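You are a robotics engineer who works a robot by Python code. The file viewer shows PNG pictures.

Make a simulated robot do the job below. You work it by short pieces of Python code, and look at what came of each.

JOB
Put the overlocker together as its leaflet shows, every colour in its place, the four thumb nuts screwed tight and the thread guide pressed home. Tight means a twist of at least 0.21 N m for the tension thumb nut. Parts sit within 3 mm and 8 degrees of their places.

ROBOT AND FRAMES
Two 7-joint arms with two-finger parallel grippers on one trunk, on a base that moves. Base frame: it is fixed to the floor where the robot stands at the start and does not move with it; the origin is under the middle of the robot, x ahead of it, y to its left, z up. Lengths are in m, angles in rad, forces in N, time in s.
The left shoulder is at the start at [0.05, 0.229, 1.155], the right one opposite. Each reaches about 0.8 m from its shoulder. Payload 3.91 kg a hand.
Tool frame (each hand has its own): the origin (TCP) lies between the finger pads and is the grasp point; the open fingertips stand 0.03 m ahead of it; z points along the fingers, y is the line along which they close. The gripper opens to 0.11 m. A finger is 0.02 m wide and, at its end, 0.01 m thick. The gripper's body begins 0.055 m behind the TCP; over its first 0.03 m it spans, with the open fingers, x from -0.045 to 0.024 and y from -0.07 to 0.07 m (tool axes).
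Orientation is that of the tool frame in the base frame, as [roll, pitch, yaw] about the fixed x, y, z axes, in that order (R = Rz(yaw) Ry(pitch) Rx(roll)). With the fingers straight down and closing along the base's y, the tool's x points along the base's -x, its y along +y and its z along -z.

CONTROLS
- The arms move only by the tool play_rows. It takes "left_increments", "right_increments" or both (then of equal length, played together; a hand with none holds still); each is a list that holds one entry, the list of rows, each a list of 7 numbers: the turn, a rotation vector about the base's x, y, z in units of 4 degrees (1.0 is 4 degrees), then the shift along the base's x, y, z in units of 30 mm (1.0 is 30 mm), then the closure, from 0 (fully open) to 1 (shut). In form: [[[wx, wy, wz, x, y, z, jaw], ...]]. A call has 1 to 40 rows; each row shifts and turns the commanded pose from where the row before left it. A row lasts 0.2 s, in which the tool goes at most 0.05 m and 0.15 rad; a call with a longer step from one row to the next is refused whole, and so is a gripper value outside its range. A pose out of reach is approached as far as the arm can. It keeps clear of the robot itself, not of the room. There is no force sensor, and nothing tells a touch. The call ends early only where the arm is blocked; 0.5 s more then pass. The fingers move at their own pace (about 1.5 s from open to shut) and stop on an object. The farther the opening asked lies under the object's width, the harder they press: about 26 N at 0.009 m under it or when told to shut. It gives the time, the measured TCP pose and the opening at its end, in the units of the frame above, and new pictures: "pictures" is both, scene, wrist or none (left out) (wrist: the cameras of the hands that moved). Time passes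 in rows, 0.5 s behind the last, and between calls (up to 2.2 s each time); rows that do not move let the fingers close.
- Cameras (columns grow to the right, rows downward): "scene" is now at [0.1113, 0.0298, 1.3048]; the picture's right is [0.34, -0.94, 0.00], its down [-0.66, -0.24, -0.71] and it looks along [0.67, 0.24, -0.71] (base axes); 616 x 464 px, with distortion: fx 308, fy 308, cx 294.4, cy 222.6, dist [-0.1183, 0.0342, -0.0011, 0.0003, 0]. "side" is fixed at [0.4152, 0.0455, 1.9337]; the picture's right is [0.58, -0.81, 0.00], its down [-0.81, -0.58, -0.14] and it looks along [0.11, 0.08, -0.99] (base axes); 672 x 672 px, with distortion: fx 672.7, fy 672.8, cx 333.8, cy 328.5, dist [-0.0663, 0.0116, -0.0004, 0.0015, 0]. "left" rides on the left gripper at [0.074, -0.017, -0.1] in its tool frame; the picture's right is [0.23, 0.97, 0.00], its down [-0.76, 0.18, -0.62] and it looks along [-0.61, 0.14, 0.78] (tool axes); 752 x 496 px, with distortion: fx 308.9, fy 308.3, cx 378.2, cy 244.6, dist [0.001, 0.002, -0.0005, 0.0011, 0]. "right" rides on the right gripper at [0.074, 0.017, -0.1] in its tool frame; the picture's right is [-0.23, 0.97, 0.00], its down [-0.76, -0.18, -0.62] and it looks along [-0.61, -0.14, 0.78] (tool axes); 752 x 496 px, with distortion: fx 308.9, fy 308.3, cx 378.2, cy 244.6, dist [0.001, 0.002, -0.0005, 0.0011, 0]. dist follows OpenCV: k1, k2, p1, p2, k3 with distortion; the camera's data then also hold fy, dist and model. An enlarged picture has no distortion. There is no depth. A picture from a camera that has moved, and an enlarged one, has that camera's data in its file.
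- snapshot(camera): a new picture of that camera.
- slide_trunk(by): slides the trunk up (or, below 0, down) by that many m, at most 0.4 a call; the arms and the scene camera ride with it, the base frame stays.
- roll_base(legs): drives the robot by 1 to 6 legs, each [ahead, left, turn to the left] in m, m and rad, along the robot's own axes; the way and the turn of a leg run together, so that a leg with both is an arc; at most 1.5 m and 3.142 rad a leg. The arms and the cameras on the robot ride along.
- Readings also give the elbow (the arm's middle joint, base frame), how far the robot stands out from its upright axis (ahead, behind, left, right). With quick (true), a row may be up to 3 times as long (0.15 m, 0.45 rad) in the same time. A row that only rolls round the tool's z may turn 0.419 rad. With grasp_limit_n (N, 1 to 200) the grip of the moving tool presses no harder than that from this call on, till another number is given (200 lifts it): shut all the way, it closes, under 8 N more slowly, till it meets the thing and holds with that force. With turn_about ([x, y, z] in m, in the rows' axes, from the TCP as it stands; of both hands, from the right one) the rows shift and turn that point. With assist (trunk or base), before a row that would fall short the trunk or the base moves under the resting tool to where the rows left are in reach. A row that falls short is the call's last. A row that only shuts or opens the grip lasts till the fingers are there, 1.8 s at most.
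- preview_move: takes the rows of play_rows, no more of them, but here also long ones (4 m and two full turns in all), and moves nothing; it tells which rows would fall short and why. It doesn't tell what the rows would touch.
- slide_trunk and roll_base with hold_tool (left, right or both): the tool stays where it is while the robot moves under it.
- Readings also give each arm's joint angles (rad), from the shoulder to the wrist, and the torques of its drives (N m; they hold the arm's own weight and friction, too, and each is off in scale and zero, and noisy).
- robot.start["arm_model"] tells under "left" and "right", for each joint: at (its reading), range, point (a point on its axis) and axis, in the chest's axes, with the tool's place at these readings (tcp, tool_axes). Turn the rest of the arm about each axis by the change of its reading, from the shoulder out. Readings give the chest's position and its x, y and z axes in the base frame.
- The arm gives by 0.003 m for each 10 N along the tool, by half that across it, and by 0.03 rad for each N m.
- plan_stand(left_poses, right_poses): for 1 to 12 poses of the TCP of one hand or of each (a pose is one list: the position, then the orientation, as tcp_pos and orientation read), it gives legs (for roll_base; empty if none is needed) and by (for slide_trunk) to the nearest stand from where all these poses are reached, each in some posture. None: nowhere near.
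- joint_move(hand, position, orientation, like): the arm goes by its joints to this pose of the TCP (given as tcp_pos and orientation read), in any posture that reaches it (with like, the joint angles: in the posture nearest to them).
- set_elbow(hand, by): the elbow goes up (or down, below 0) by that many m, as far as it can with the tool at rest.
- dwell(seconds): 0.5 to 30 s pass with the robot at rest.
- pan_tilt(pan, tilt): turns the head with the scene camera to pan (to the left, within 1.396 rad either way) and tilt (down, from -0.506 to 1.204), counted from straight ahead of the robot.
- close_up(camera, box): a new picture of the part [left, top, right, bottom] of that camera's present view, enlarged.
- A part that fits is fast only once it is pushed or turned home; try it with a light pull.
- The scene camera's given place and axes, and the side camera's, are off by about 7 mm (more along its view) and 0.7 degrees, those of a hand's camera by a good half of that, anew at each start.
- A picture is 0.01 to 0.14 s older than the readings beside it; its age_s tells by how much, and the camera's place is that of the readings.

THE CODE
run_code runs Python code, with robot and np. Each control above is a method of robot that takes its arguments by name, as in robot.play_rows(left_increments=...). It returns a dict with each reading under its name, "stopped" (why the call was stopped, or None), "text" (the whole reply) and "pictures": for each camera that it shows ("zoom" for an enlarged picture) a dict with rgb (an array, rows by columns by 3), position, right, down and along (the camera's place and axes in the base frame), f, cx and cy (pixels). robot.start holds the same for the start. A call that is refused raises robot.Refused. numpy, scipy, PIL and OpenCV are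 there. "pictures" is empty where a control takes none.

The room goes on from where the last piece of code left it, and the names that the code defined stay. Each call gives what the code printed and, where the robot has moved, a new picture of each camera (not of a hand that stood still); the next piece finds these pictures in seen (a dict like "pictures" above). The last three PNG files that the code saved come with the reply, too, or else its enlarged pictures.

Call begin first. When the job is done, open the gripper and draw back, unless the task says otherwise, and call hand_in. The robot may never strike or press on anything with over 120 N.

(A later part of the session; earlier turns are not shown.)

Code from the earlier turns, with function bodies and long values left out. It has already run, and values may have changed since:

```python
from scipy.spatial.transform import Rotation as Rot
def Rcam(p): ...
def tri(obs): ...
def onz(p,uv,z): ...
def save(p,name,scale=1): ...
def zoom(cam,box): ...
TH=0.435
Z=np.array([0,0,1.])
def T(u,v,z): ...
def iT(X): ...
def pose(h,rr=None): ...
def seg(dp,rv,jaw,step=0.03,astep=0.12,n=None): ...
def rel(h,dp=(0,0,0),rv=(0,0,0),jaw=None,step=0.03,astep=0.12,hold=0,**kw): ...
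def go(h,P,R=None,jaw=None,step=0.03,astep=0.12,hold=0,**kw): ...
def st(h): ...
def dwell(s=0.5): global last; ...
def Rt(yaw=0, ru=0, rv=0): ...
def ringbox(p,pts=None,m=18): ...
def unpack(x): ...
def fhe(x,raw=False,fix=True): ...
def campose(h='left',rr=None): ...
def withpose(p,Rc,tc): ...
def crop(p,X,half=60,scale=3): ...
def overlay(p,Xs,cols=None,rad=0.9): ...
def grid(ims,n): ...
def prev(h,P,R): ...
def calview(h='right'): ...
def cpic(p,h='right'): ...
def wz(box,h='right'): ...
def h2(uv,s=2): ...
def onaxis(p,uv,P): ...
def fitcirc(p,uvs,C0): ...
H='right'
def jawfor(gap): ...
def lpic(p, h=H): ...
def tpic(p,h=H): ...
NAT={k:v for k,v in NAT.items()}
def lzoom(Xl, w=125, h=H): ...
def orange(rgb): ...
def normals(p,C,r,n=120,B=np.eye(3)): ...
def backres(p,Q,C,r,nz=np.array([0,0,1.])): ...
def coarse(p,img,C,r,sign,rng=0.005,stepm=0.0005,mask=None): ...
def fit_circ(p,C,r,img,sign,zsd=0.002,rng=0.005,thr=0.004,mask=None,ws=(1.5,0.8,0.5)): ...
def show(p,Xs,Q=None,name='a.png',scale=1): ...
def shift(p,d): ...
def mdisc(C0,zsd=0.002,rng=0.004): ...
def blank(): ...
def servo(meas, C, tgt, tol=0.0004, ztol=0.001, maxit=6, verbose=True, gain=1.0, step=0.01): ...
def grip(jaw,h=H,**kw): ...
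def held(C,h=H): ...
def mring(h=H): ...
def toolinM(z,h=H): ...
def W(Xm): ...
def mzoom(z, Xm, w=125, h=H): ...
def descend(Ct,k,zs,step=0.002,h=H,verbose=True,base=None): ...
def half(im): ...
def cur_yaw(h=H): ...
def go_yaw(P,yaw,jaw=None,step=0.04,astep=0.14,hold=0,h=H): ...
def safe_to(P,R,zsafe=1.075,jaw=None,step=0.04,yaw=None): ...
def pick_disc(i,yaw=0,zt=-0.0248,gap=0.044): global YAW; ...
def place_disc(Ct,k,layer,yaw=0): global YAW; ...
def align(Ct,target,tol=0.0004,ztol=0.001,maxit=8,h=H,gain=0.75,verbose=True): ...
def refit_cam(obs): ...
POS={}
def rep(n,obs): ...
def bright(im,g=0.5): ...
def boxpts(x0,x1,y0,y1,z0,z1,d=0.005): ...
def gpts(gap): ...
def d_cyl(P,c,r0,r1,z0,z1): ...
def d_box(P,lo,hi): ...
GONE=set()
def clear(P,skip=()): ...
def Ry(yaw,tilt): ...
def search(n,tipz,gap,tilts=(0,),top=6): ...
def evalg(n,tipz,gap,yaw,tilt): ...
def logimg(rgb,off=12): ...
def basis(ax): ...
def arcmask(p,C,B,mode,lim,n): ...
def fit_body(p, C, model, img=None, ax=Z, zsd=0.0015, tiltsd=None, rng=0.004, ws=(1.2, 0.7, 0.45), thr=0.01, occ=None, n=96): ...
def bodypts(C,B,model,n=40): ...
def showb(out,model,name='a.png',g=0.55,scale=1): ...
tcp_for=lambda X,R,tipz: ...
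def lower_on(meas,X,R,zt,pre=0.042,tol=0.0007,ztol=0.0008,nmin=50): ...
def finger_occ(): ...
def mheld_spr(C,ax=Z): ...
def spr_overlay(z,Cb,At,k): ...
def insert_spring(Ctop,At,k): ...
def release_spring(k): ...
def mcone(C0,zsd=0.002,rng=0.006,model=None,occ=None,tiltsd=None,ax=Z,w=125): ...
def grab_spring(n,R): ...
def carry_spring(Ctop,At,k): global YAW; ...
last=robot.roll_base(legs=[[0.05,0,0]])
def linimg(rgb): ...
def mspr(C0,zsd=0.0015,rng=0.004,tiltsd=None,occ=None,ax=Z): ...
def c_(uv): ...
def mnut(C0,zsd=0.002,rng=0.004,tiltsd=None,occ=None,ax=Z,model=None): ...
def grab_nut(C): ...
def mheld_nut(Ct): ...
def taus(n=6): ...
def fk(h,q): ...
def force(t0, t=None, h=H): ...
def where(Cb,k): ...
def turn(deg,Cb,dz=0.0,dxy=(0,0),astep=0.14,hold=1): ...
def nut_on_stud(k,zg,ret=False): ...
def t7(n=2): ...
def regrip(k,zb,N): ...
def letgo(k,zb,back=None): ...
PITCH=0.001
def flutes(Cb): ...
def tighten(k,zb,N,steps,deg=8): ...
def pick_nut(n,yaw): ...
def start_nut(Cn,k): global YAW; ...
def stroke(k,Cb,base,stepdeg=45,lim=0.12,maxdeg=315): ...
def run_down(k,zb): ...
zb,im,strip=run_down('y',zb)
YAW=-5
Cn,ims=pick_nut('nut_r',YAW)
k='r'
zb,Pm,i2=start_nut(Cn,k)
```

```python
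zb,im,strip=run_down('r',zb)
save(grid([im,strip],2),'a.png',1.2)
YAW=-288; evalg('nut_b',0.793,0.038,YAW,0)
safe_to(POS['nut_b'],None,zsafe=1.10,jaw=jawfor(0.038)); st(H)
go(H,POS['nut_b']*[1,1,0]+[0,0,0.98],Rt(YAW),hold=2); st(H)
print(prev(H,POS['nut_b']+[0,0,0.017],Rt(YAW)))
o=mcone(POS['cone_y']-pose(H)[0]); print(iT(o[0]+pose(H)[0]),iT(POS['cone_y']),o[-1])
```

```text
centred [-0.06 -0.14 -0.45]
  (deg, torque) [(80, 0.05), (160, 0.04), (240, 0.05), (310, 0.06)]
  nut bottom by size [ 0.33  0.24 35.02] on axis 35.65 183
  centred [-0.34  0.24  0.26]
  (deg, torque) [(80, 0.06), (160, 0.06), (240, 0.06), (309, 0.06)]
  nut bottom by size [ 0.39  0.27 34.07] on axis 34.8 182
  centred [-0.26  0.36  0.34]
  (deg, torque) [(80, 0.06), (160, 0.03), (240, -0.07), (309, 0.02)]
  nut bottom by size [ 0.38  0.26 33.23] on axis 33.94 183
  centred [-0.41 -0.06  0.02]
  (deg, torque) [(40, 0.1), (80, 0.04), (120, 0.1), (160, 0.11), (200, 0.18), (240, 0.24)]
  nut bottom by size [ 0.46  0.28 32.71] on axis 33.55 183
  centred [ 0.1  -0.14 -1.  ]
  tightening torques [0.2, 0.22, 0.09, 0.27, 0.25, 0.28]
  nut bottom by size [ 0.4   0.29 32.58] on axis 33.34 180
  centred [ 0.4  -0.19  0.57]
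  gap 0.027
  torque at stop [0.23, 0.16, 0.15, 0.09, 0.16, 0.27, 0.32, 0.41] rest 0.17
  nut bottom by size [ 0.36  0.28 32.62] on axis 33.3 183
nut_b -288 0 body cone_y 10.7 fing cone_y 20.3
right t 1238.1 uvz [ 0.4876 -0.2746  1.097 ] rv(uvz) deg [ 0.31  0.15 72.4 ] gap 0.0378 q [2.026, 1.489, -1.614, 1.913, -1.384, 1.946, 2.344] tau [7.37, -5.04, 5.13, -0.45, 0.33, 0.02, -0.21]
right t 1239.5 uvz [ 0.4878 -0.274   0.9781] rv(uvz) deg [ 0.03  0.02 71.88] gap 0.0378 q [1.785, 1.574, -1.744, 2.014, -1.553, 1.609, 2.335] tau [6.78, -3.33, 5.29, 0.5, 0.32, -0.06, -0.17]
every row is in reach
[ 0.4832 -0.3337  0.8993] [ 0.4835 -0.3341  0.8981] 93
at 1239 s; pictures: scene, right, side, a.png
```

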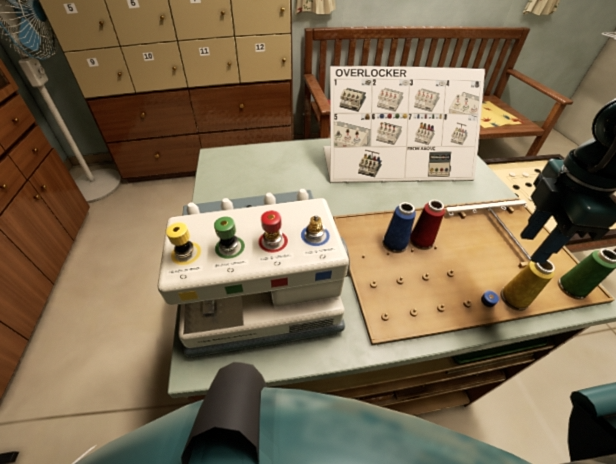

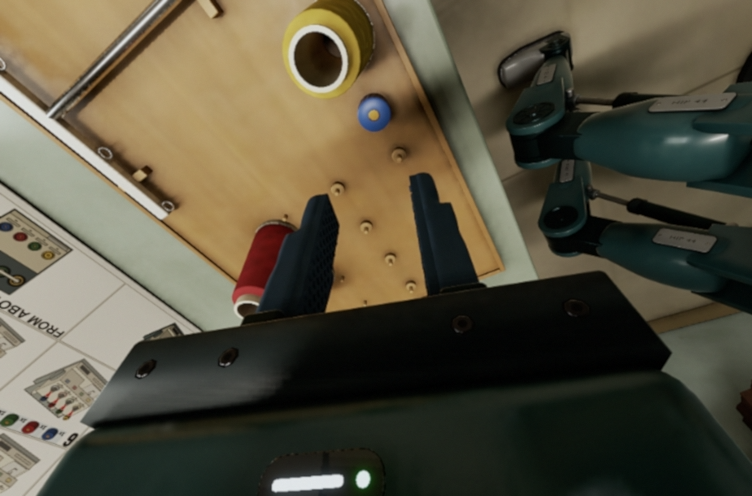

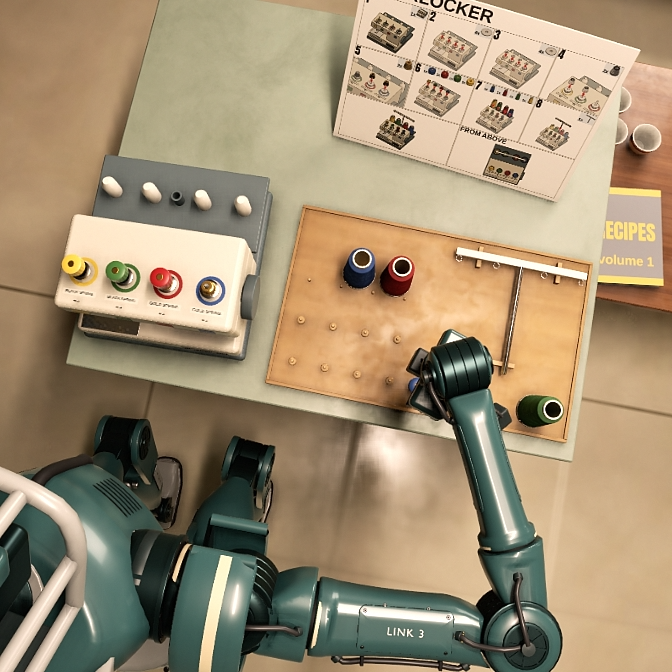

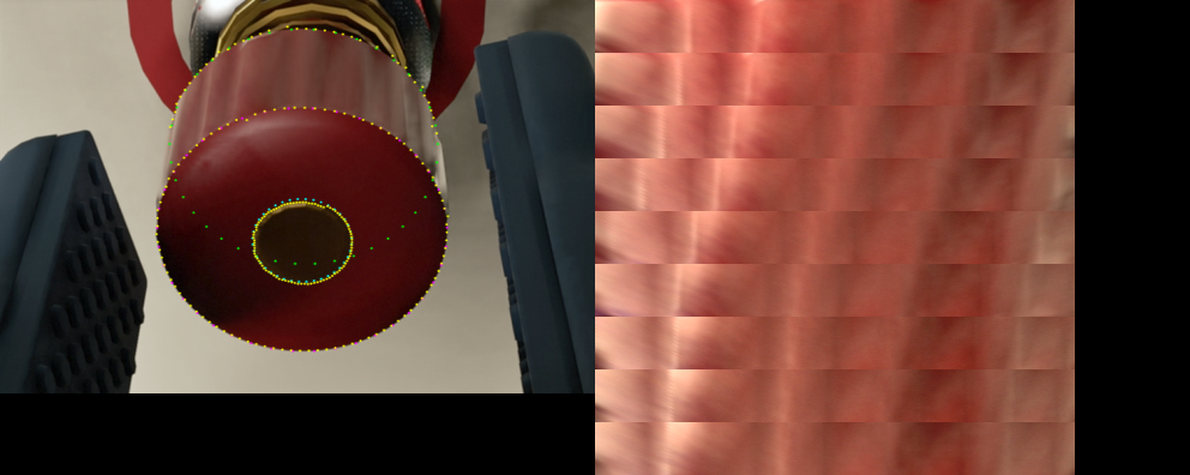

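```python
Cn,ims=pick_nut('nut_b',YAW)
k='b'; zb,Pm,i2=start_nut(Cn,k)
save(grid(ims+[i2],3),'a.png')
```

```text
top z 0.8065
  err mm [ 0.05 -2.93 -2.85] 186
     top z 0.8057
  err mm [ 0.64 -0.39  0.05] 185
     top z 0.805
  err mm [ 0.93  0.59 -2.28] 177
     top z 0.8047
  err mm [-0.32  0.7  -0.31] 173
     top z 0.8054
  err mm [-0.52 -0.47 -1.2 ] 178
     top z 0.8049
  err mm [-0.54 -0.47 -0.25] 177
     top z 0.8048
  err mm [ 0.64  0.35 -0.3 ] 175
     top z 0.8052
  err mm [-0.36  0.52 -0.32] 174
     top z 0.8574
held [-0.4466  0.0606 17.274 ] [-0.66   -0.5927] 168 0.0264
right t 1263.0 uvz [0.5563 0.0667 1.0568] rv(uvz) deg [-0.18  0.37 41.  ] gap 0.0264 q [1.705, 0.529, -1.44, 1.815, -1.405, 1.738, -2.543] tau [14.28, -0.7, 5.57, -0.36, 0.42, 0.02, -0.18]
     top z 1.0396
held [-0.45  0.1  17.18] [-1.39 -0.67] 154 0.0264
  err mm [-0.59 -1.06 -6.91] tilt [-0.25 -0.18] 207 0.051
  err mm [-1.66 -0.95 -0.31] tilt [-0.25 -0.16] 192 0.052
  err mm [-0.45 -0.09 -0.42] tilt [-0.15 -0.15] 193 0.05
  at [ 0.51  0.12 43.2 ] F [-0.1  0.2 -0.4] 194
  at [-0.62 -0.55 41.32] F [0.1 0.7 0.6] 187
  at [-0.09 -0.24 40.57] F [1.2 0.6 2.1] 191
  at [ 0.   -0.14 38.44] F [ 0.8  0.7 -0.4] 178
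  at [ 0.21  0.03 36.9 ] F [0.9 0.7 1.2] 188
  at [ 0.22  0.05 36.84] F [3.5 1.8 4.3] 203
  (deg, torque) [(80, 0.07), (160, 0.04), (240, 0.08), (312, 0.08)]
start 36.84 after stroke [ 0.09 -0.44 35.55] pull [ 0.15 -0.41 35.6 ] [ 0.3  0.5 -4.4]
  nut bottom by size [ 0.43  0.25 35.92] on axis 36.67 188
at 1293 s; pictures: scene, right, side, a.png
```

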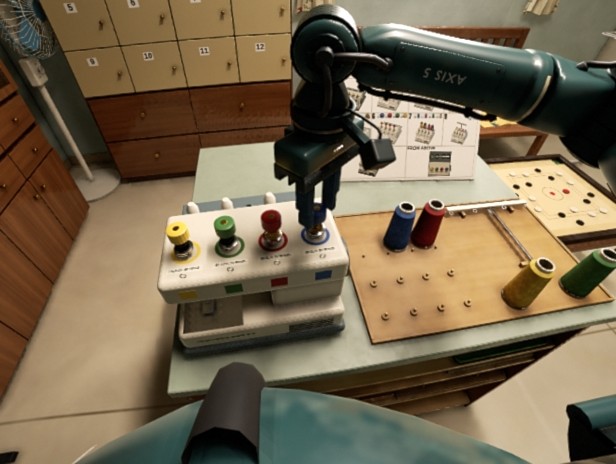

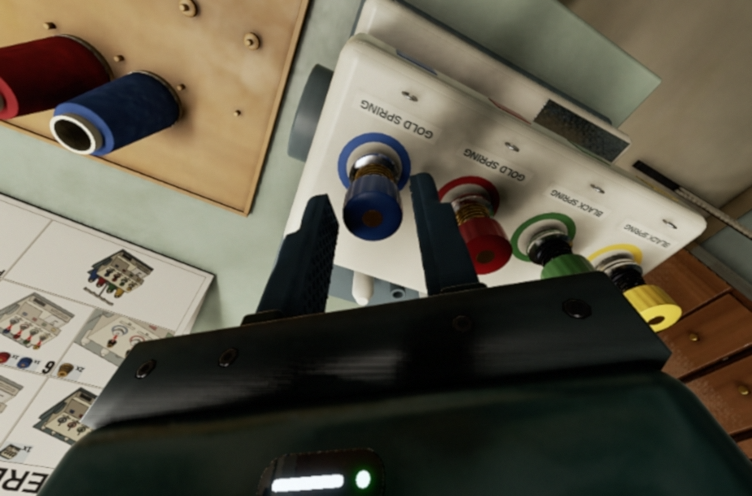

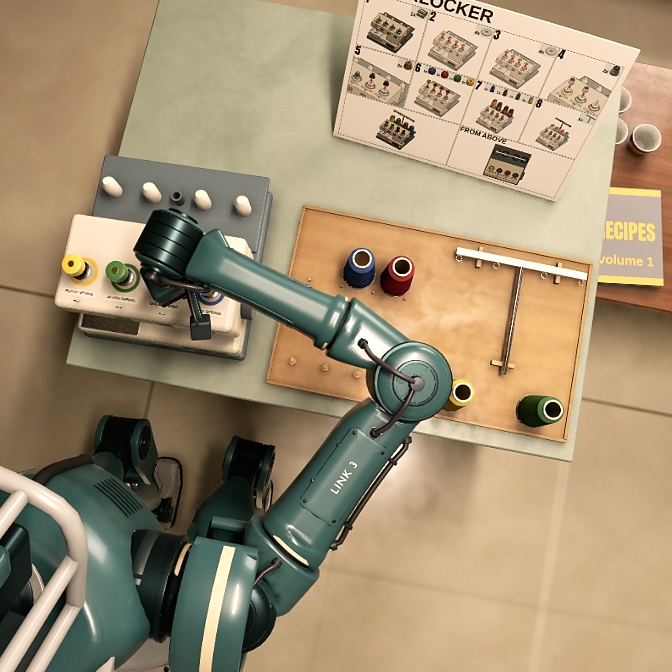

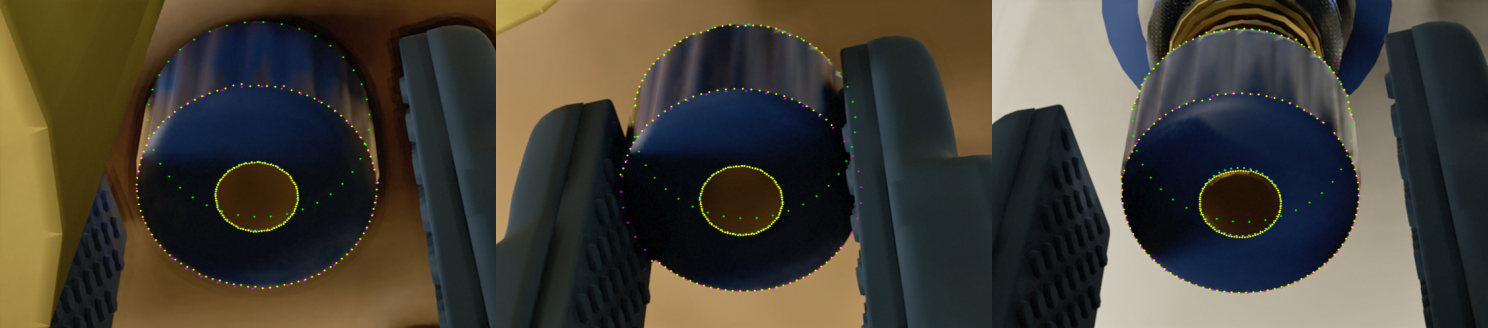

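```python
zb,im,strip=run_down('b',zb)
save(grid([im,strip],2),'a.png',1.2)
PV=[]
def pinview(u,v,zz,yaw):
    go_yaw(T(u,v,zz),yaw,jaw=0.0,hold=2); dwell(0.5)
    z,E,res=mring(); print('rings',len(res),np.median(np.abs(res)).round(3),iT(pose(H)[0]-W(toolinM(z)[0]))*1000)
    p=withpose(NAT,Rcam(z),z['position'])
    pts=np.array([[0.157,y,zq] for y in(-0.125,0.125) for zq in(-0.04,-0.11)])
    q=withpose(zoom(H,ringbox(p,pts,m=6)),Rcam(z),z['position']); PV.append(q); return q
go(H,T(0.57,0.10,1.14),Rt(0))
pinview(0.62,0.16,1.14,0); pinview(0.60,0.16,1.13,-180)
save(grid([q['rgb'] for q in PV],1),'b.png',1.6)
```

```text
centred [ 0.52 -0.39  0.35]
  (deg, torque) [(80, 0.04), (160, 0.04), (240, -0.04), (310, 0.07)]
  nut bottom by size [ 0.39  0.21 34.99] on axis 35.69 195
  centred [ 0.3  -0.26 -0.56]
  (deg, torque) [(80, 0.05), (160, 0.08), (240, 0.07), (311, 0.07)]
  nut bottom by size [ 0.37  0.22 34.07] on axis 34.73 195
  centred [0.64 0.31 0.45]
  (deg, torque) [(80, 0.04), (160, 0.04), (240, 0.03), (310, -0.0)]
  nut bottom by size [ 0.41  0.25 33.29] on axis 34.01 190
  centred [ 0.1   0.29 -0.07]
  (deg, torque) [(40, 0.04), (80, 0.03), (120, 0.08), (160, 0.14), (200, 0.04), (240, 0.17), (280, 0.28)]
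  nut bottom by size [ 0.37  0.21 32.67] on axis 33.34 195
  centred [-0.42  0.16  0.06]
  tightening torques [0.21, 0.21, 0.36, 0.39, 0.34, 0.4]
  nut bottom by size [ 0.39  0.25 32.73] on axis 33.43 199
  centred [0.25 0.13 0.66]
  gap 0.0268
  torque at stop [0.19, 0.17, 0.14, 0.01, 0.21, 0.28, 0.37, 0.4] rest 0.14
  nut bottom by size [ 0.29  0.26 32.7 ] on axis 33.27 201
rings 175 0.04 [-0.8979  0.1607 -1.2009]
rings 217 0.054 [ 1.4765 -1.185  -0.3102]
at 1416 s; pictures: scene, right, side, a.png, b.png
```

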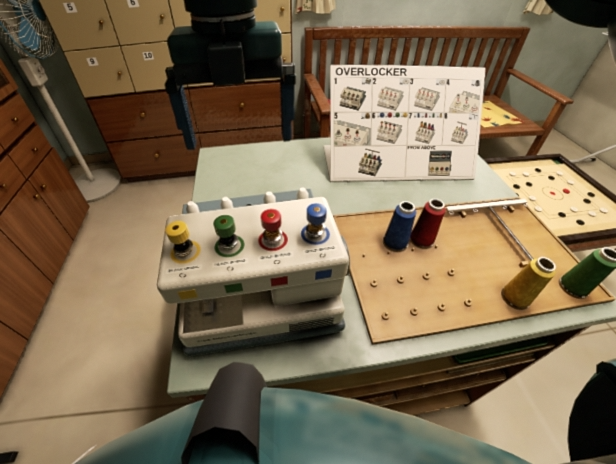

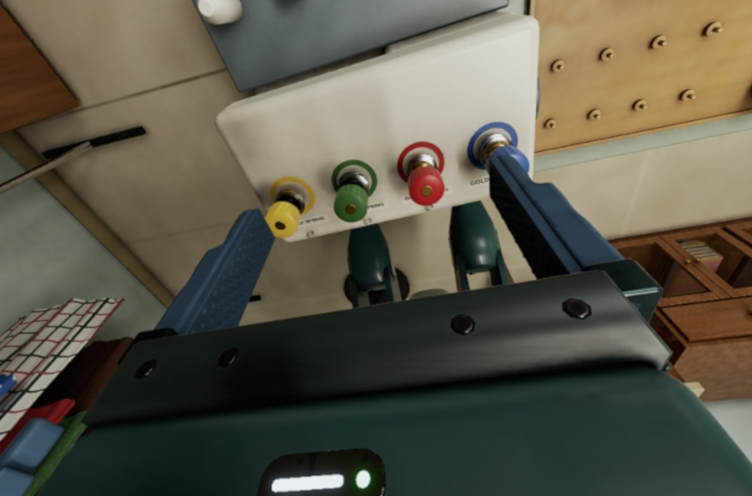

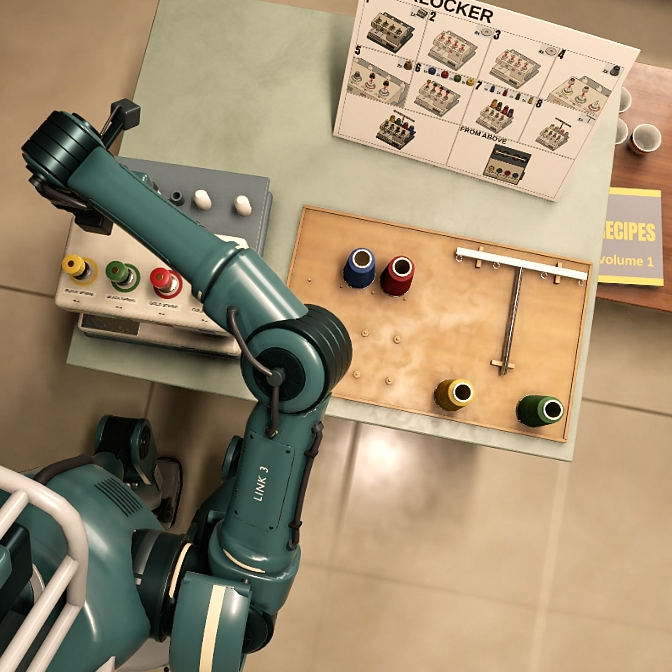

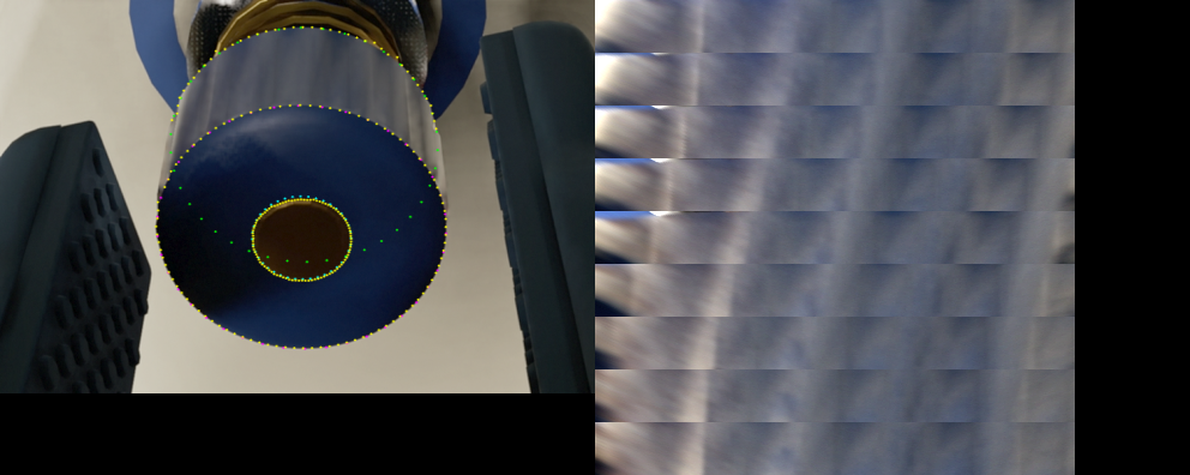

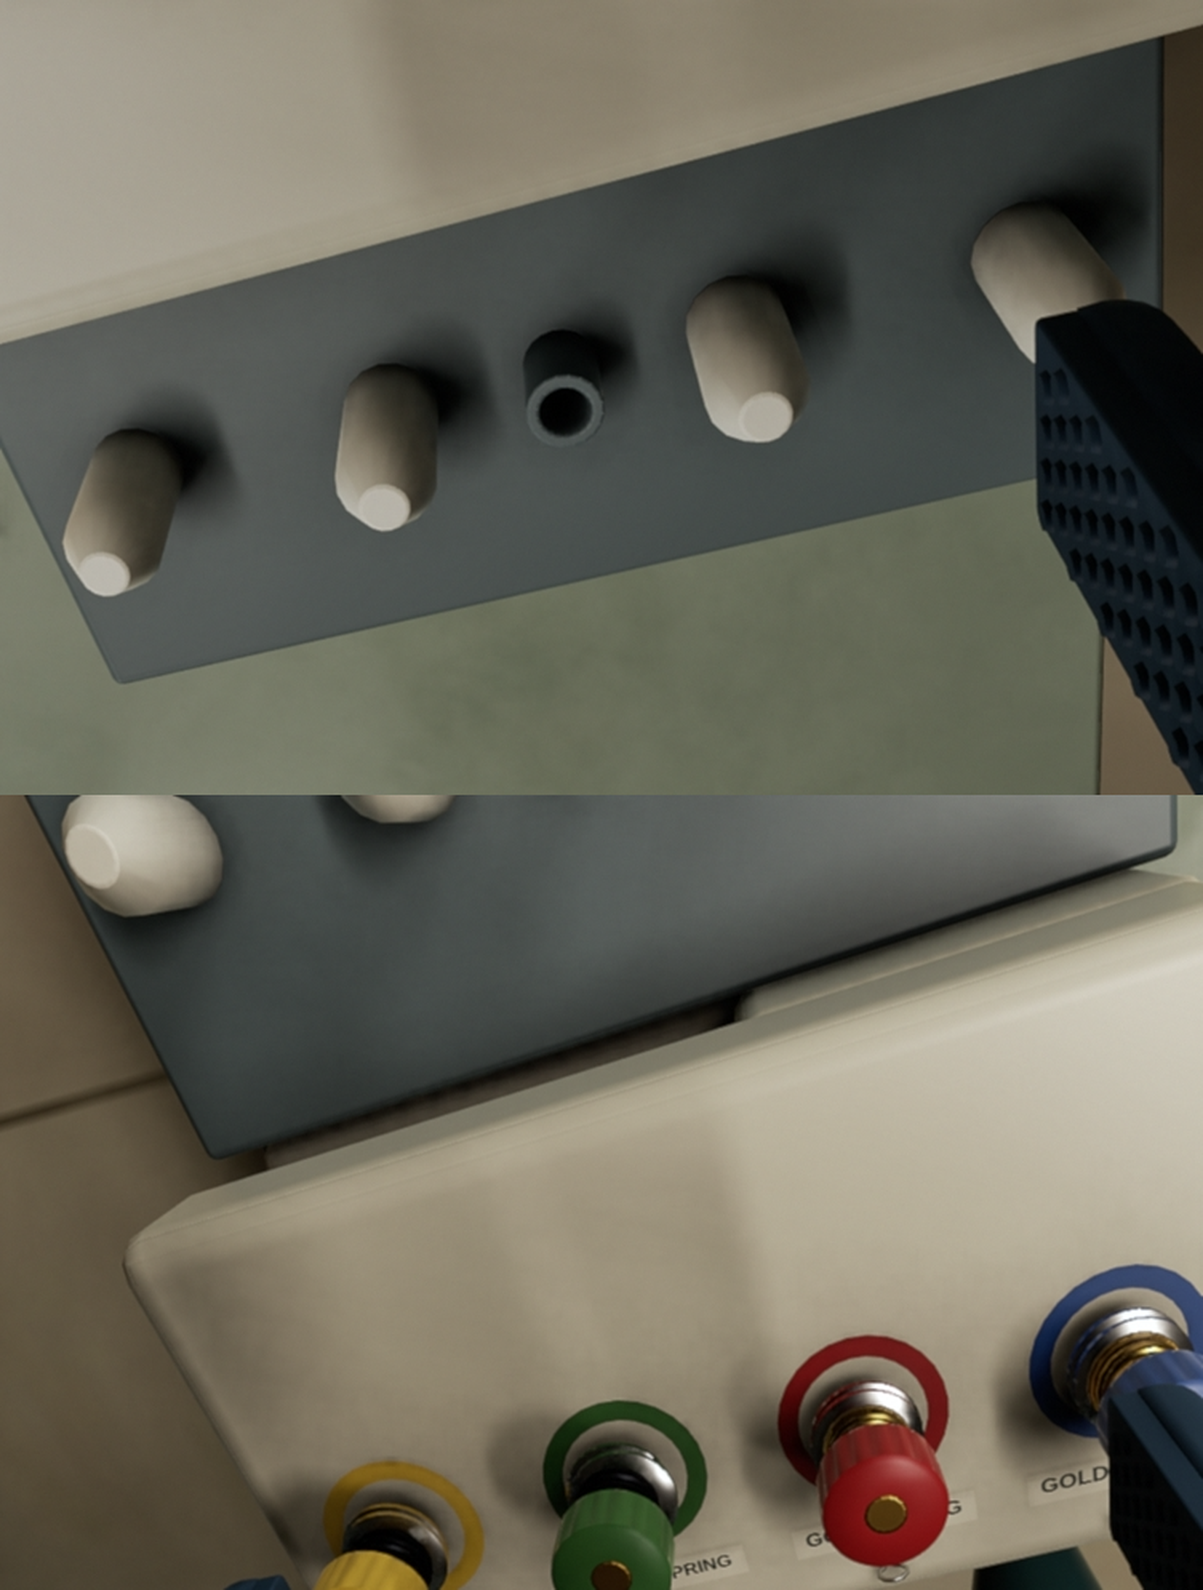

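```python
PV=PV[:1]
pinview(0.675,0.16,1.13,-180); pinview(0.53,0.15,1.13,0)
save(grid([q['rgb'] for q in PV[1:]],1),'b.png',1.6)
```

```text
rings 254 0.067 [-1.6809 -0.444  -1.6399]
rings 223 0.042 [-0.1758  0.9136 -0.0068]
at 1423 s; pictures: scene, right, side, b.png
```

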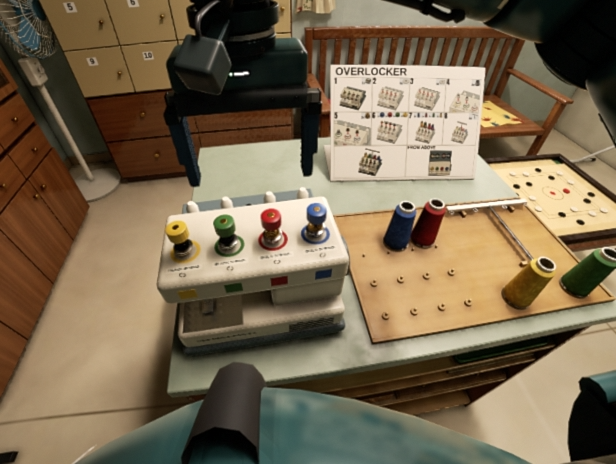

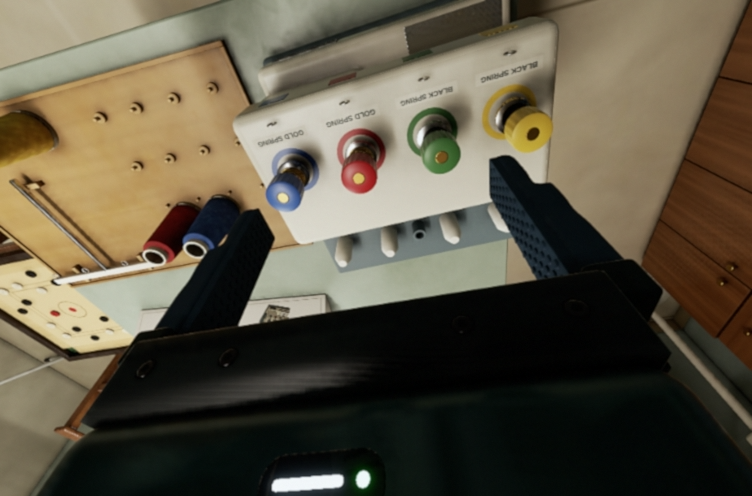

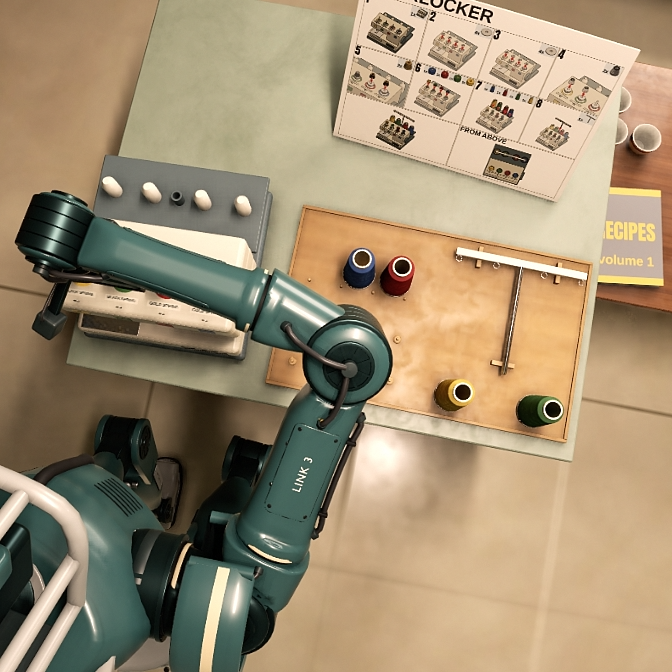

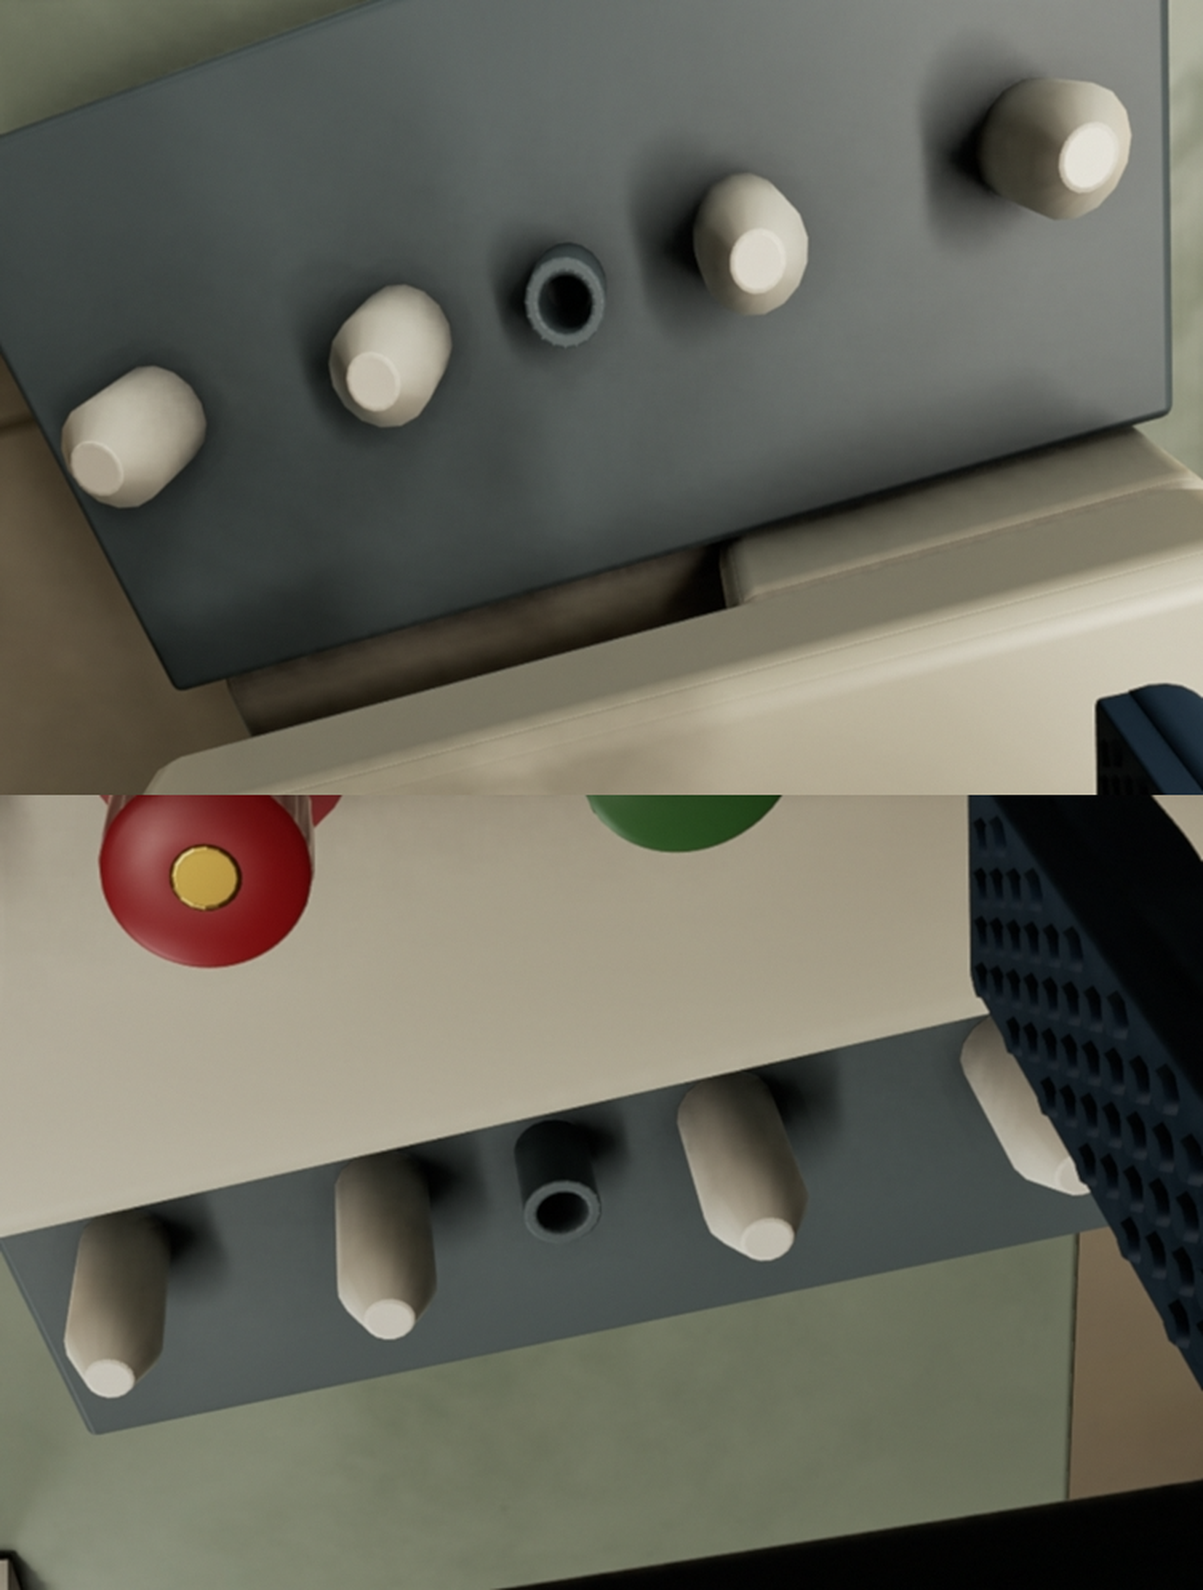

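```python
s16=lambda uv,off=0: h2((uv[0],uv[1]-off),1.6)
obs={'b':[(105,574),(1089,157),(110,1378)],'r':[(384,508),(757,260),(389,1319)],'s':[(565,410),(565,302),(561,1211)],'g':[(765,417),(372,382),(768,1239)],'y':[None,(96,466),None]}
PIN={}
for kk,(a,b,c) in obs.items():
    if a is None: continue
    X,e=tri([(PV[0],s16(a)),(PV[1],s16(b)),(PV[2],s16(c,795))]); PIN[kk]=X; print(kk,X*1000,e)
PIN['y']=onz(PV[1],s16((96,466)),PIN['g'][2]); print('y',PIN['y']*1000)
X,e=tri([(PV[0],s16((120,684))),(PV[2],s16((94,1434),795))]); print('plate corner',X*1000,e)
print('pin base',fitcirc(PV[0],[s16(u) for u in [(343,392),(360,371),(388,363),(420,370),(438,398)]],PIN['r']))
print('pin base g',fitcirc(PV[0],[s16(u) for u in [(686,325),(700,290),(738,275),(765,282),(778,300)]],PIN['g']))
print('pin shoulder',fitcirc(PV[2],[s16(u,795) for u in [(337,1292),(436,1287)]],PIN['r']))
print('pin top',fitcirc(PV[0],[s16(u) for u in [(358,508),(384,485),(410,508),(384,531)]],PIN['r']))
print('socket outer',fitcirc(PV[0],[s16(u) for u in [(526,410),(565,374),(604,408),(565,447)]],PIN['s']))
print('socket inner',fitcirc(PV[0],[s16(u) for u in [(538,411),(565,386),(592,409),(565,436)]],PIN['s']))
print('socket base',fitcirc(PV[0],[s16(u) for u in [(524,365),(535,340),(562,330),(585,336),(598,360)]],PIN['s']))
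def prevs(Ps,yaw):
    p,R0=pose(H); rows=[]
    for P in Ps:
        rows+=seg(P-p,Rot.from_matrix(Rt(yaw)@R0.T).as_rotvec(),0,0.12,0.4); p=P; R0=Rt(yaw)
    return robot.preview_move(right_increments=[[[float(x) for x in r_] for r_ in rows]])['text']
for kk in 'yg':
    X=W(PIN[kk]); print(kk,prevs([X*[1,1,0]+[0,0,1.15],X*[1,1,0]+[0,0,0.98]],0))
print(last['trunk travel left (down, up)'])
print(robot.plan_stand(right_poses=[[float(x) for x in np.r_[W(PIN['y'])[:2],zq,np.pi,0,np.pi+TH]] for zq in (1.15,0.98)])['text'])
```

```text
b [ 156.0883 -107.9591  -41.2687] [0.0002, 0.0003, 0.0001]
r [156.1972 -41.9698 -41.3572] [0.0, 0.0001, 0.0001]
s [156.1343  -0.0006 -66.674 ] [0.0002, 0.0001, 0.0002]
g [155.9803  42.2232 -41.0124] [0.0003, 0.0002, 0.0]
y [156.4845 108.1146 -41.0124]
plate corner [ 217.4728 -138.4833  -92.9957] [0.0, 0.0]
pin base (array([-0.0901,  0.0121]), array([ 0.2703,  0.1088, -0.2306,  0.2339, -0.3825]))
pin base g (array([-0.0919,  0.011 ]), array([ 0.283 ,  0.2527, -0.2794, -0.0491, -0.2072]))
pin shoulder (array([0.2682, 0.2623]), array([ 0., -0.]))
pin top (array([-0.0413,  0.0057]), array([ 0.0231,  0.0066, -0.0313,  0.0015]))
socket outer (array([-0.0665,  0.009 ]), array([-0.1157,  0.0852, -0.0363,  0.0668]))
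socket inner (array([-0.0664,  0.0062]), array([-0.0632,  0.026 ,  0.0225,  0.0148]))
socket base (array([-0.0909,  0.009 ]), array([-0.4366, -0.1461, -0.0811,  0.3873,  0.2766]))
y right hand would fall short: row 2, 3, 4 (row 2: joint 2 at its end (1 is at the shoulder); short by 0.048 m and 0.0 rad; no clear posture reaches the last pose from here; it does with the base 0.1 m ahead and 0.0 to the left; it does with the tool turned by [0.489, -0.175, 0.0] rad about the base axes; with assist the robot looks for a place from which the rows are in reach)
g right hand would fall short: row 2 (row 2: joint 2 at its end (1 is at the shoulder); short by 0.012 m and 0.0 rad; another posture of the arm reaches the last pose; with assist the robot looks for a place from which the rows are in reach)
[-0.372, 0.131]
legs: [[0.0, 0.3, 0.0], [0.0, 0.0, 0.262]]
by: 0.1
at 1423 s; pictures: scene, side
```

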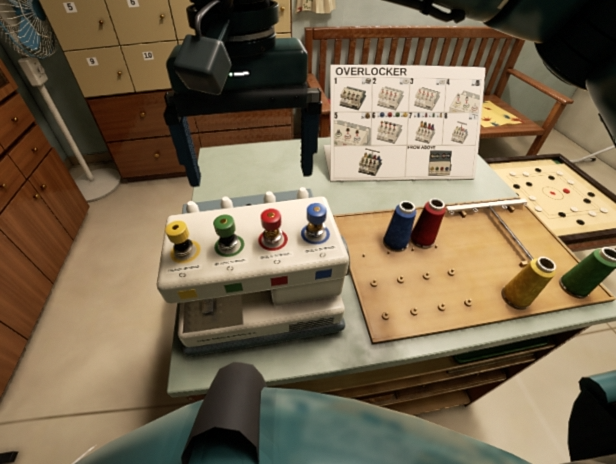

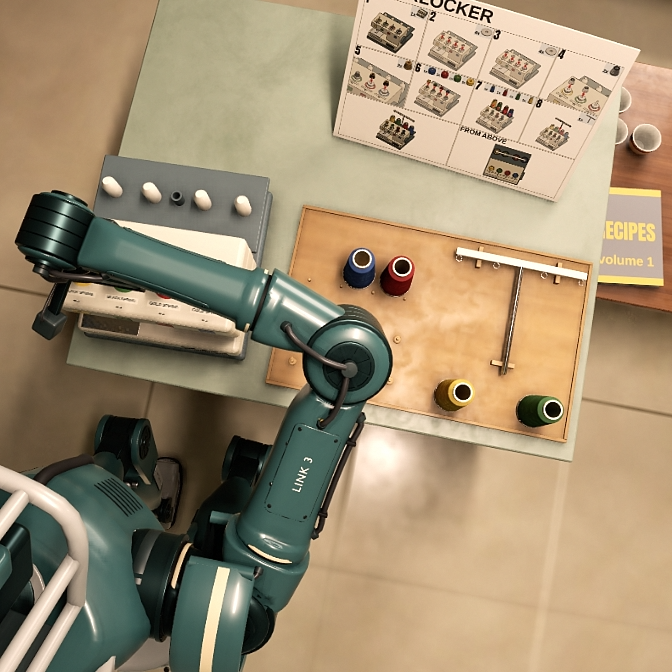

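```python
for kk,y in zip('ygsrb',(0.108,0.042,0,-0.042,-0.108)): PIN[kk]=np.array([0.1561,y,-0.0412 if kk!='s' else -0.0666])
go(H,T(0.52,-0.05,1.14),Rt(0))
last=robot.roll_base(legs=[[0.0,0.10,0]]); print(last['stopped']); dwell(1.0); print(iT(last['chest position']),last['robot x, y, heading'],last['stands out'])
go(H,T(0.56,0.16,1.13),Rt(0),hold=2); dwell(0.5)
z,E,res=mring(); Pm,Rtm=toolinM(z); print('machine offset',iT(pose(H)[0]-W(Pm))*1000,len(res),np.median(np.abs(res)))
go_yaw(T(0.56,0.16,1.13),-90)
for kk in 'y':
    X=W(PIN[kk]); print(kk,prevs([X*[1,1,0]+[0,0,1.09],X*[1,1,0]+[0,0,0.98]],-90))
for n in ('cone_y','cone_g'):
    X=POS[n]; print(n,prevs([X*[1,1,0]+[0,0,1.09],X*[1,1,0]+[0,0,0.89]],-90))
YAW=-90; safe_to(POS['cone_y'],None,zsafe=1.10,jaw=jawfor(0.07))
go(H,POS['cone_y']+[0,0,0.07],Rt(YAW),hold=2); st(H)
o=mcone(POS['cone_y']-pose(H)[0]); print(iT(o[0]+pose(H)[0]),iT(POS['cone_y']),o[-1])
q=lzoom(o[0]-[0,0,0.04],220); qc=q
CONE=[(0,0.0151,'all',0),(0,0.01215,'all',0),(-0.008,0.0215,'all',0),(-0.11,0.028,'near',80)]
show(q,bodypts(o[0],np.eye(3),CONE),None,'a.png',1.6)
```

```text
None
[0.1355 0.2566 1.1523] [0.0118, 0.2914, 0.445] [0.427, 0.295, 0.569, 0.518]
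machine offset [-0.8415 -0.8537 -1.453 ] 206 0.0451847433196699
y every row is in reach
cone_y every row is in reach
cone_g every row is in reach
right t 1436.9 uvz [ 0.479  -0.3366  0.9719] rv(uvz) deg [ -0.16  -0.02 -90.1 ] gap 0.07 q [1.843, 1.655, -1.785, 1.532, -1.599, 1.628, -1.681] tau [5.89, -4.2, 5.51, 0.93, 0.33, -0.06, -0.15]
[ 0.4838 -0.3342  0.8993] [ 0.4835 -0.3341  0.8981] 95
at 1437 s; pictures: scene, right, left, side, a.png
```

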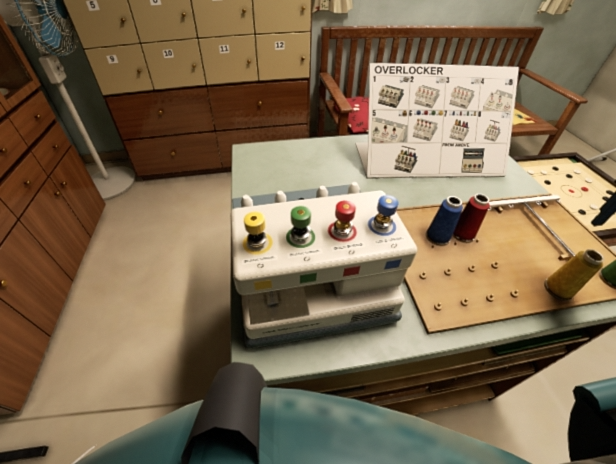

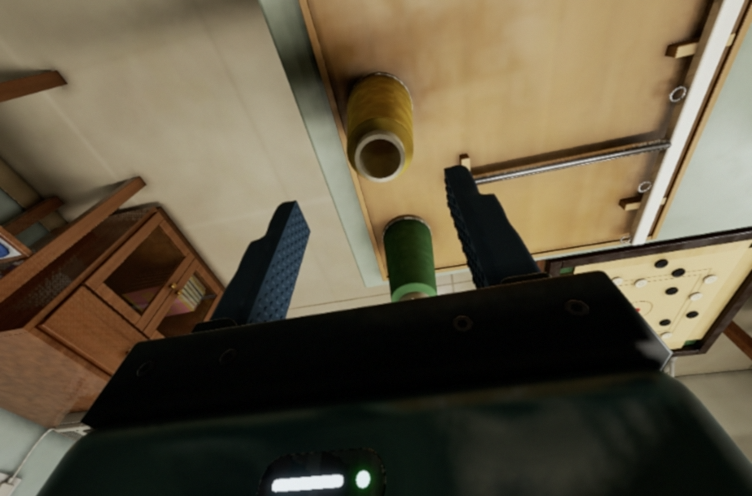

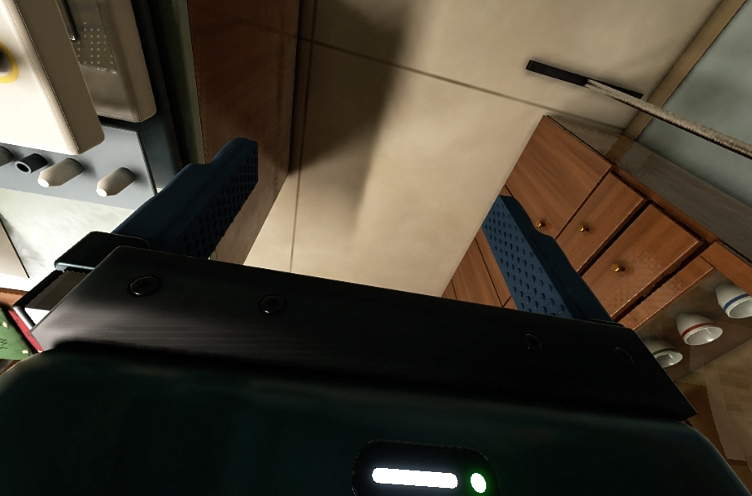

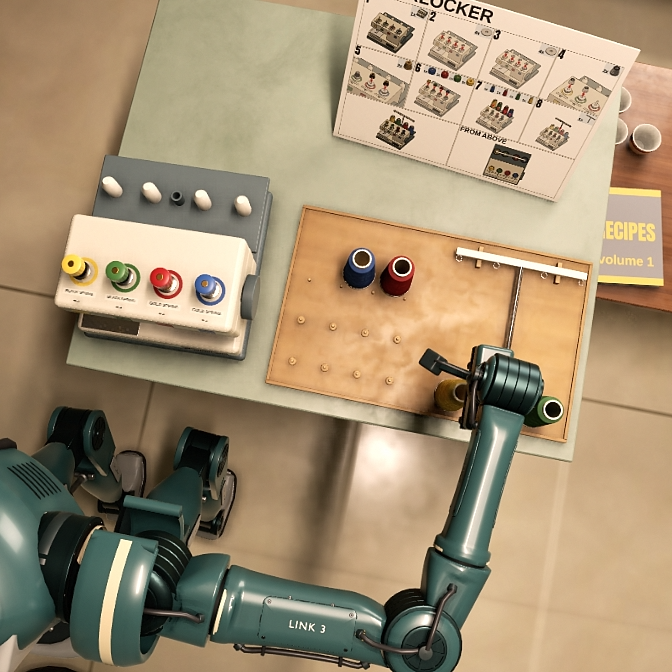

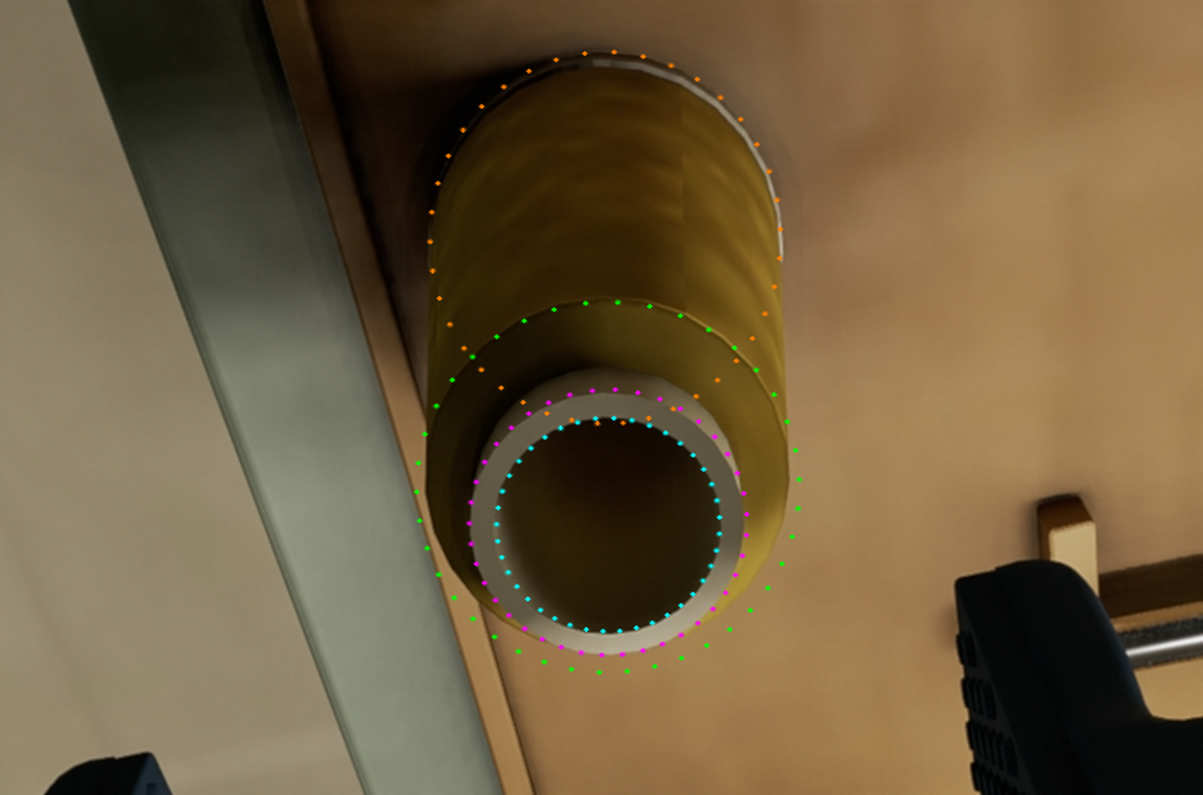

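```python
TUBE=[(0,0.01487,'all',0),(0,0.01212,'all',0)]
CONE=TUBE+[(-0.011,0.0205,'near',70),(-0.110,0.0276,'near',60)]
def mcone2(C0): return mcone(C0,rng=0.005,w=150)
def mheld_cone(C,ax=Z):
    q=lzoom(C-[0,0,0.035],260); C,B,Q,res=fit_body(q,C,CONE,zsd=0.002,rng=0.003,tiltsd=0.05,occ=finger_occ(),ax=ax,ws=(2.5,1.5,0.8,0.5))
    Rn=pose(H)[1]; print('held cone',(Rn.T@C*1000).round(2),'tilt',np.degrees(Rn.T@B[:,2])[:2].round(2),(np.abs(res)<0.2).sum(),len(res),last[H+'_finger_gap'])
    return Rn.T@C,Rn.T@B[:,2],half(showb((C,q,Q,B,0),CONE,None,0.7))
def pick_cone(n,yaw):
    R=Rt(yaw); X=POS[n].copy(); X[2]=0.899
    go(H,X+[0,0,0.05],R,step=0.02,hold=2)
    out,ok=servo(mcone2,X-pose(H)[0],np.array([0,0,-0.048]),tol=0.0012,ztol=0.005)
    C=out[0]; d=np.array([C[0],C[1],C[2]-0.005]); rel(H,d,step=0.012,hold=2)
    out,ok=servo(mcone2,C-d,np.array([0,0,0.005]),tol=0.0008,ztol=0.003)
    C=out[0]; assert np.linalg.norm(C[:2])<0.002 and out[-1]>60
    grip(1.0,grasp_limit_n=18); dwell(0.5)
    rel(H,[0,0,0.015],step=0.004); rel(H,[0,0,0.03],step=0.012,hold=2)
    GONE.add(n)
    return mheld_cone(C)
grip(jawfor(0.060))
Cc,Ac,i0=pick_cone('cone_y',YAW); save(i0,'a.png',2)
```

```text
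err mm [-1.26 -0.41 -1.49] 166
  err mm [-1.26 -0.4  -0.61] 166
  err mm [-0.14  0.38 -0.59] 169
  err mm [ 0.17 -0.63 -2.6 ] 126
held cone [ 0.55  0.61 -3.26] tilt [0.99 0.42] 138 203 0.0431
at 1445 s; pictures: scene, right, side, a.png
```

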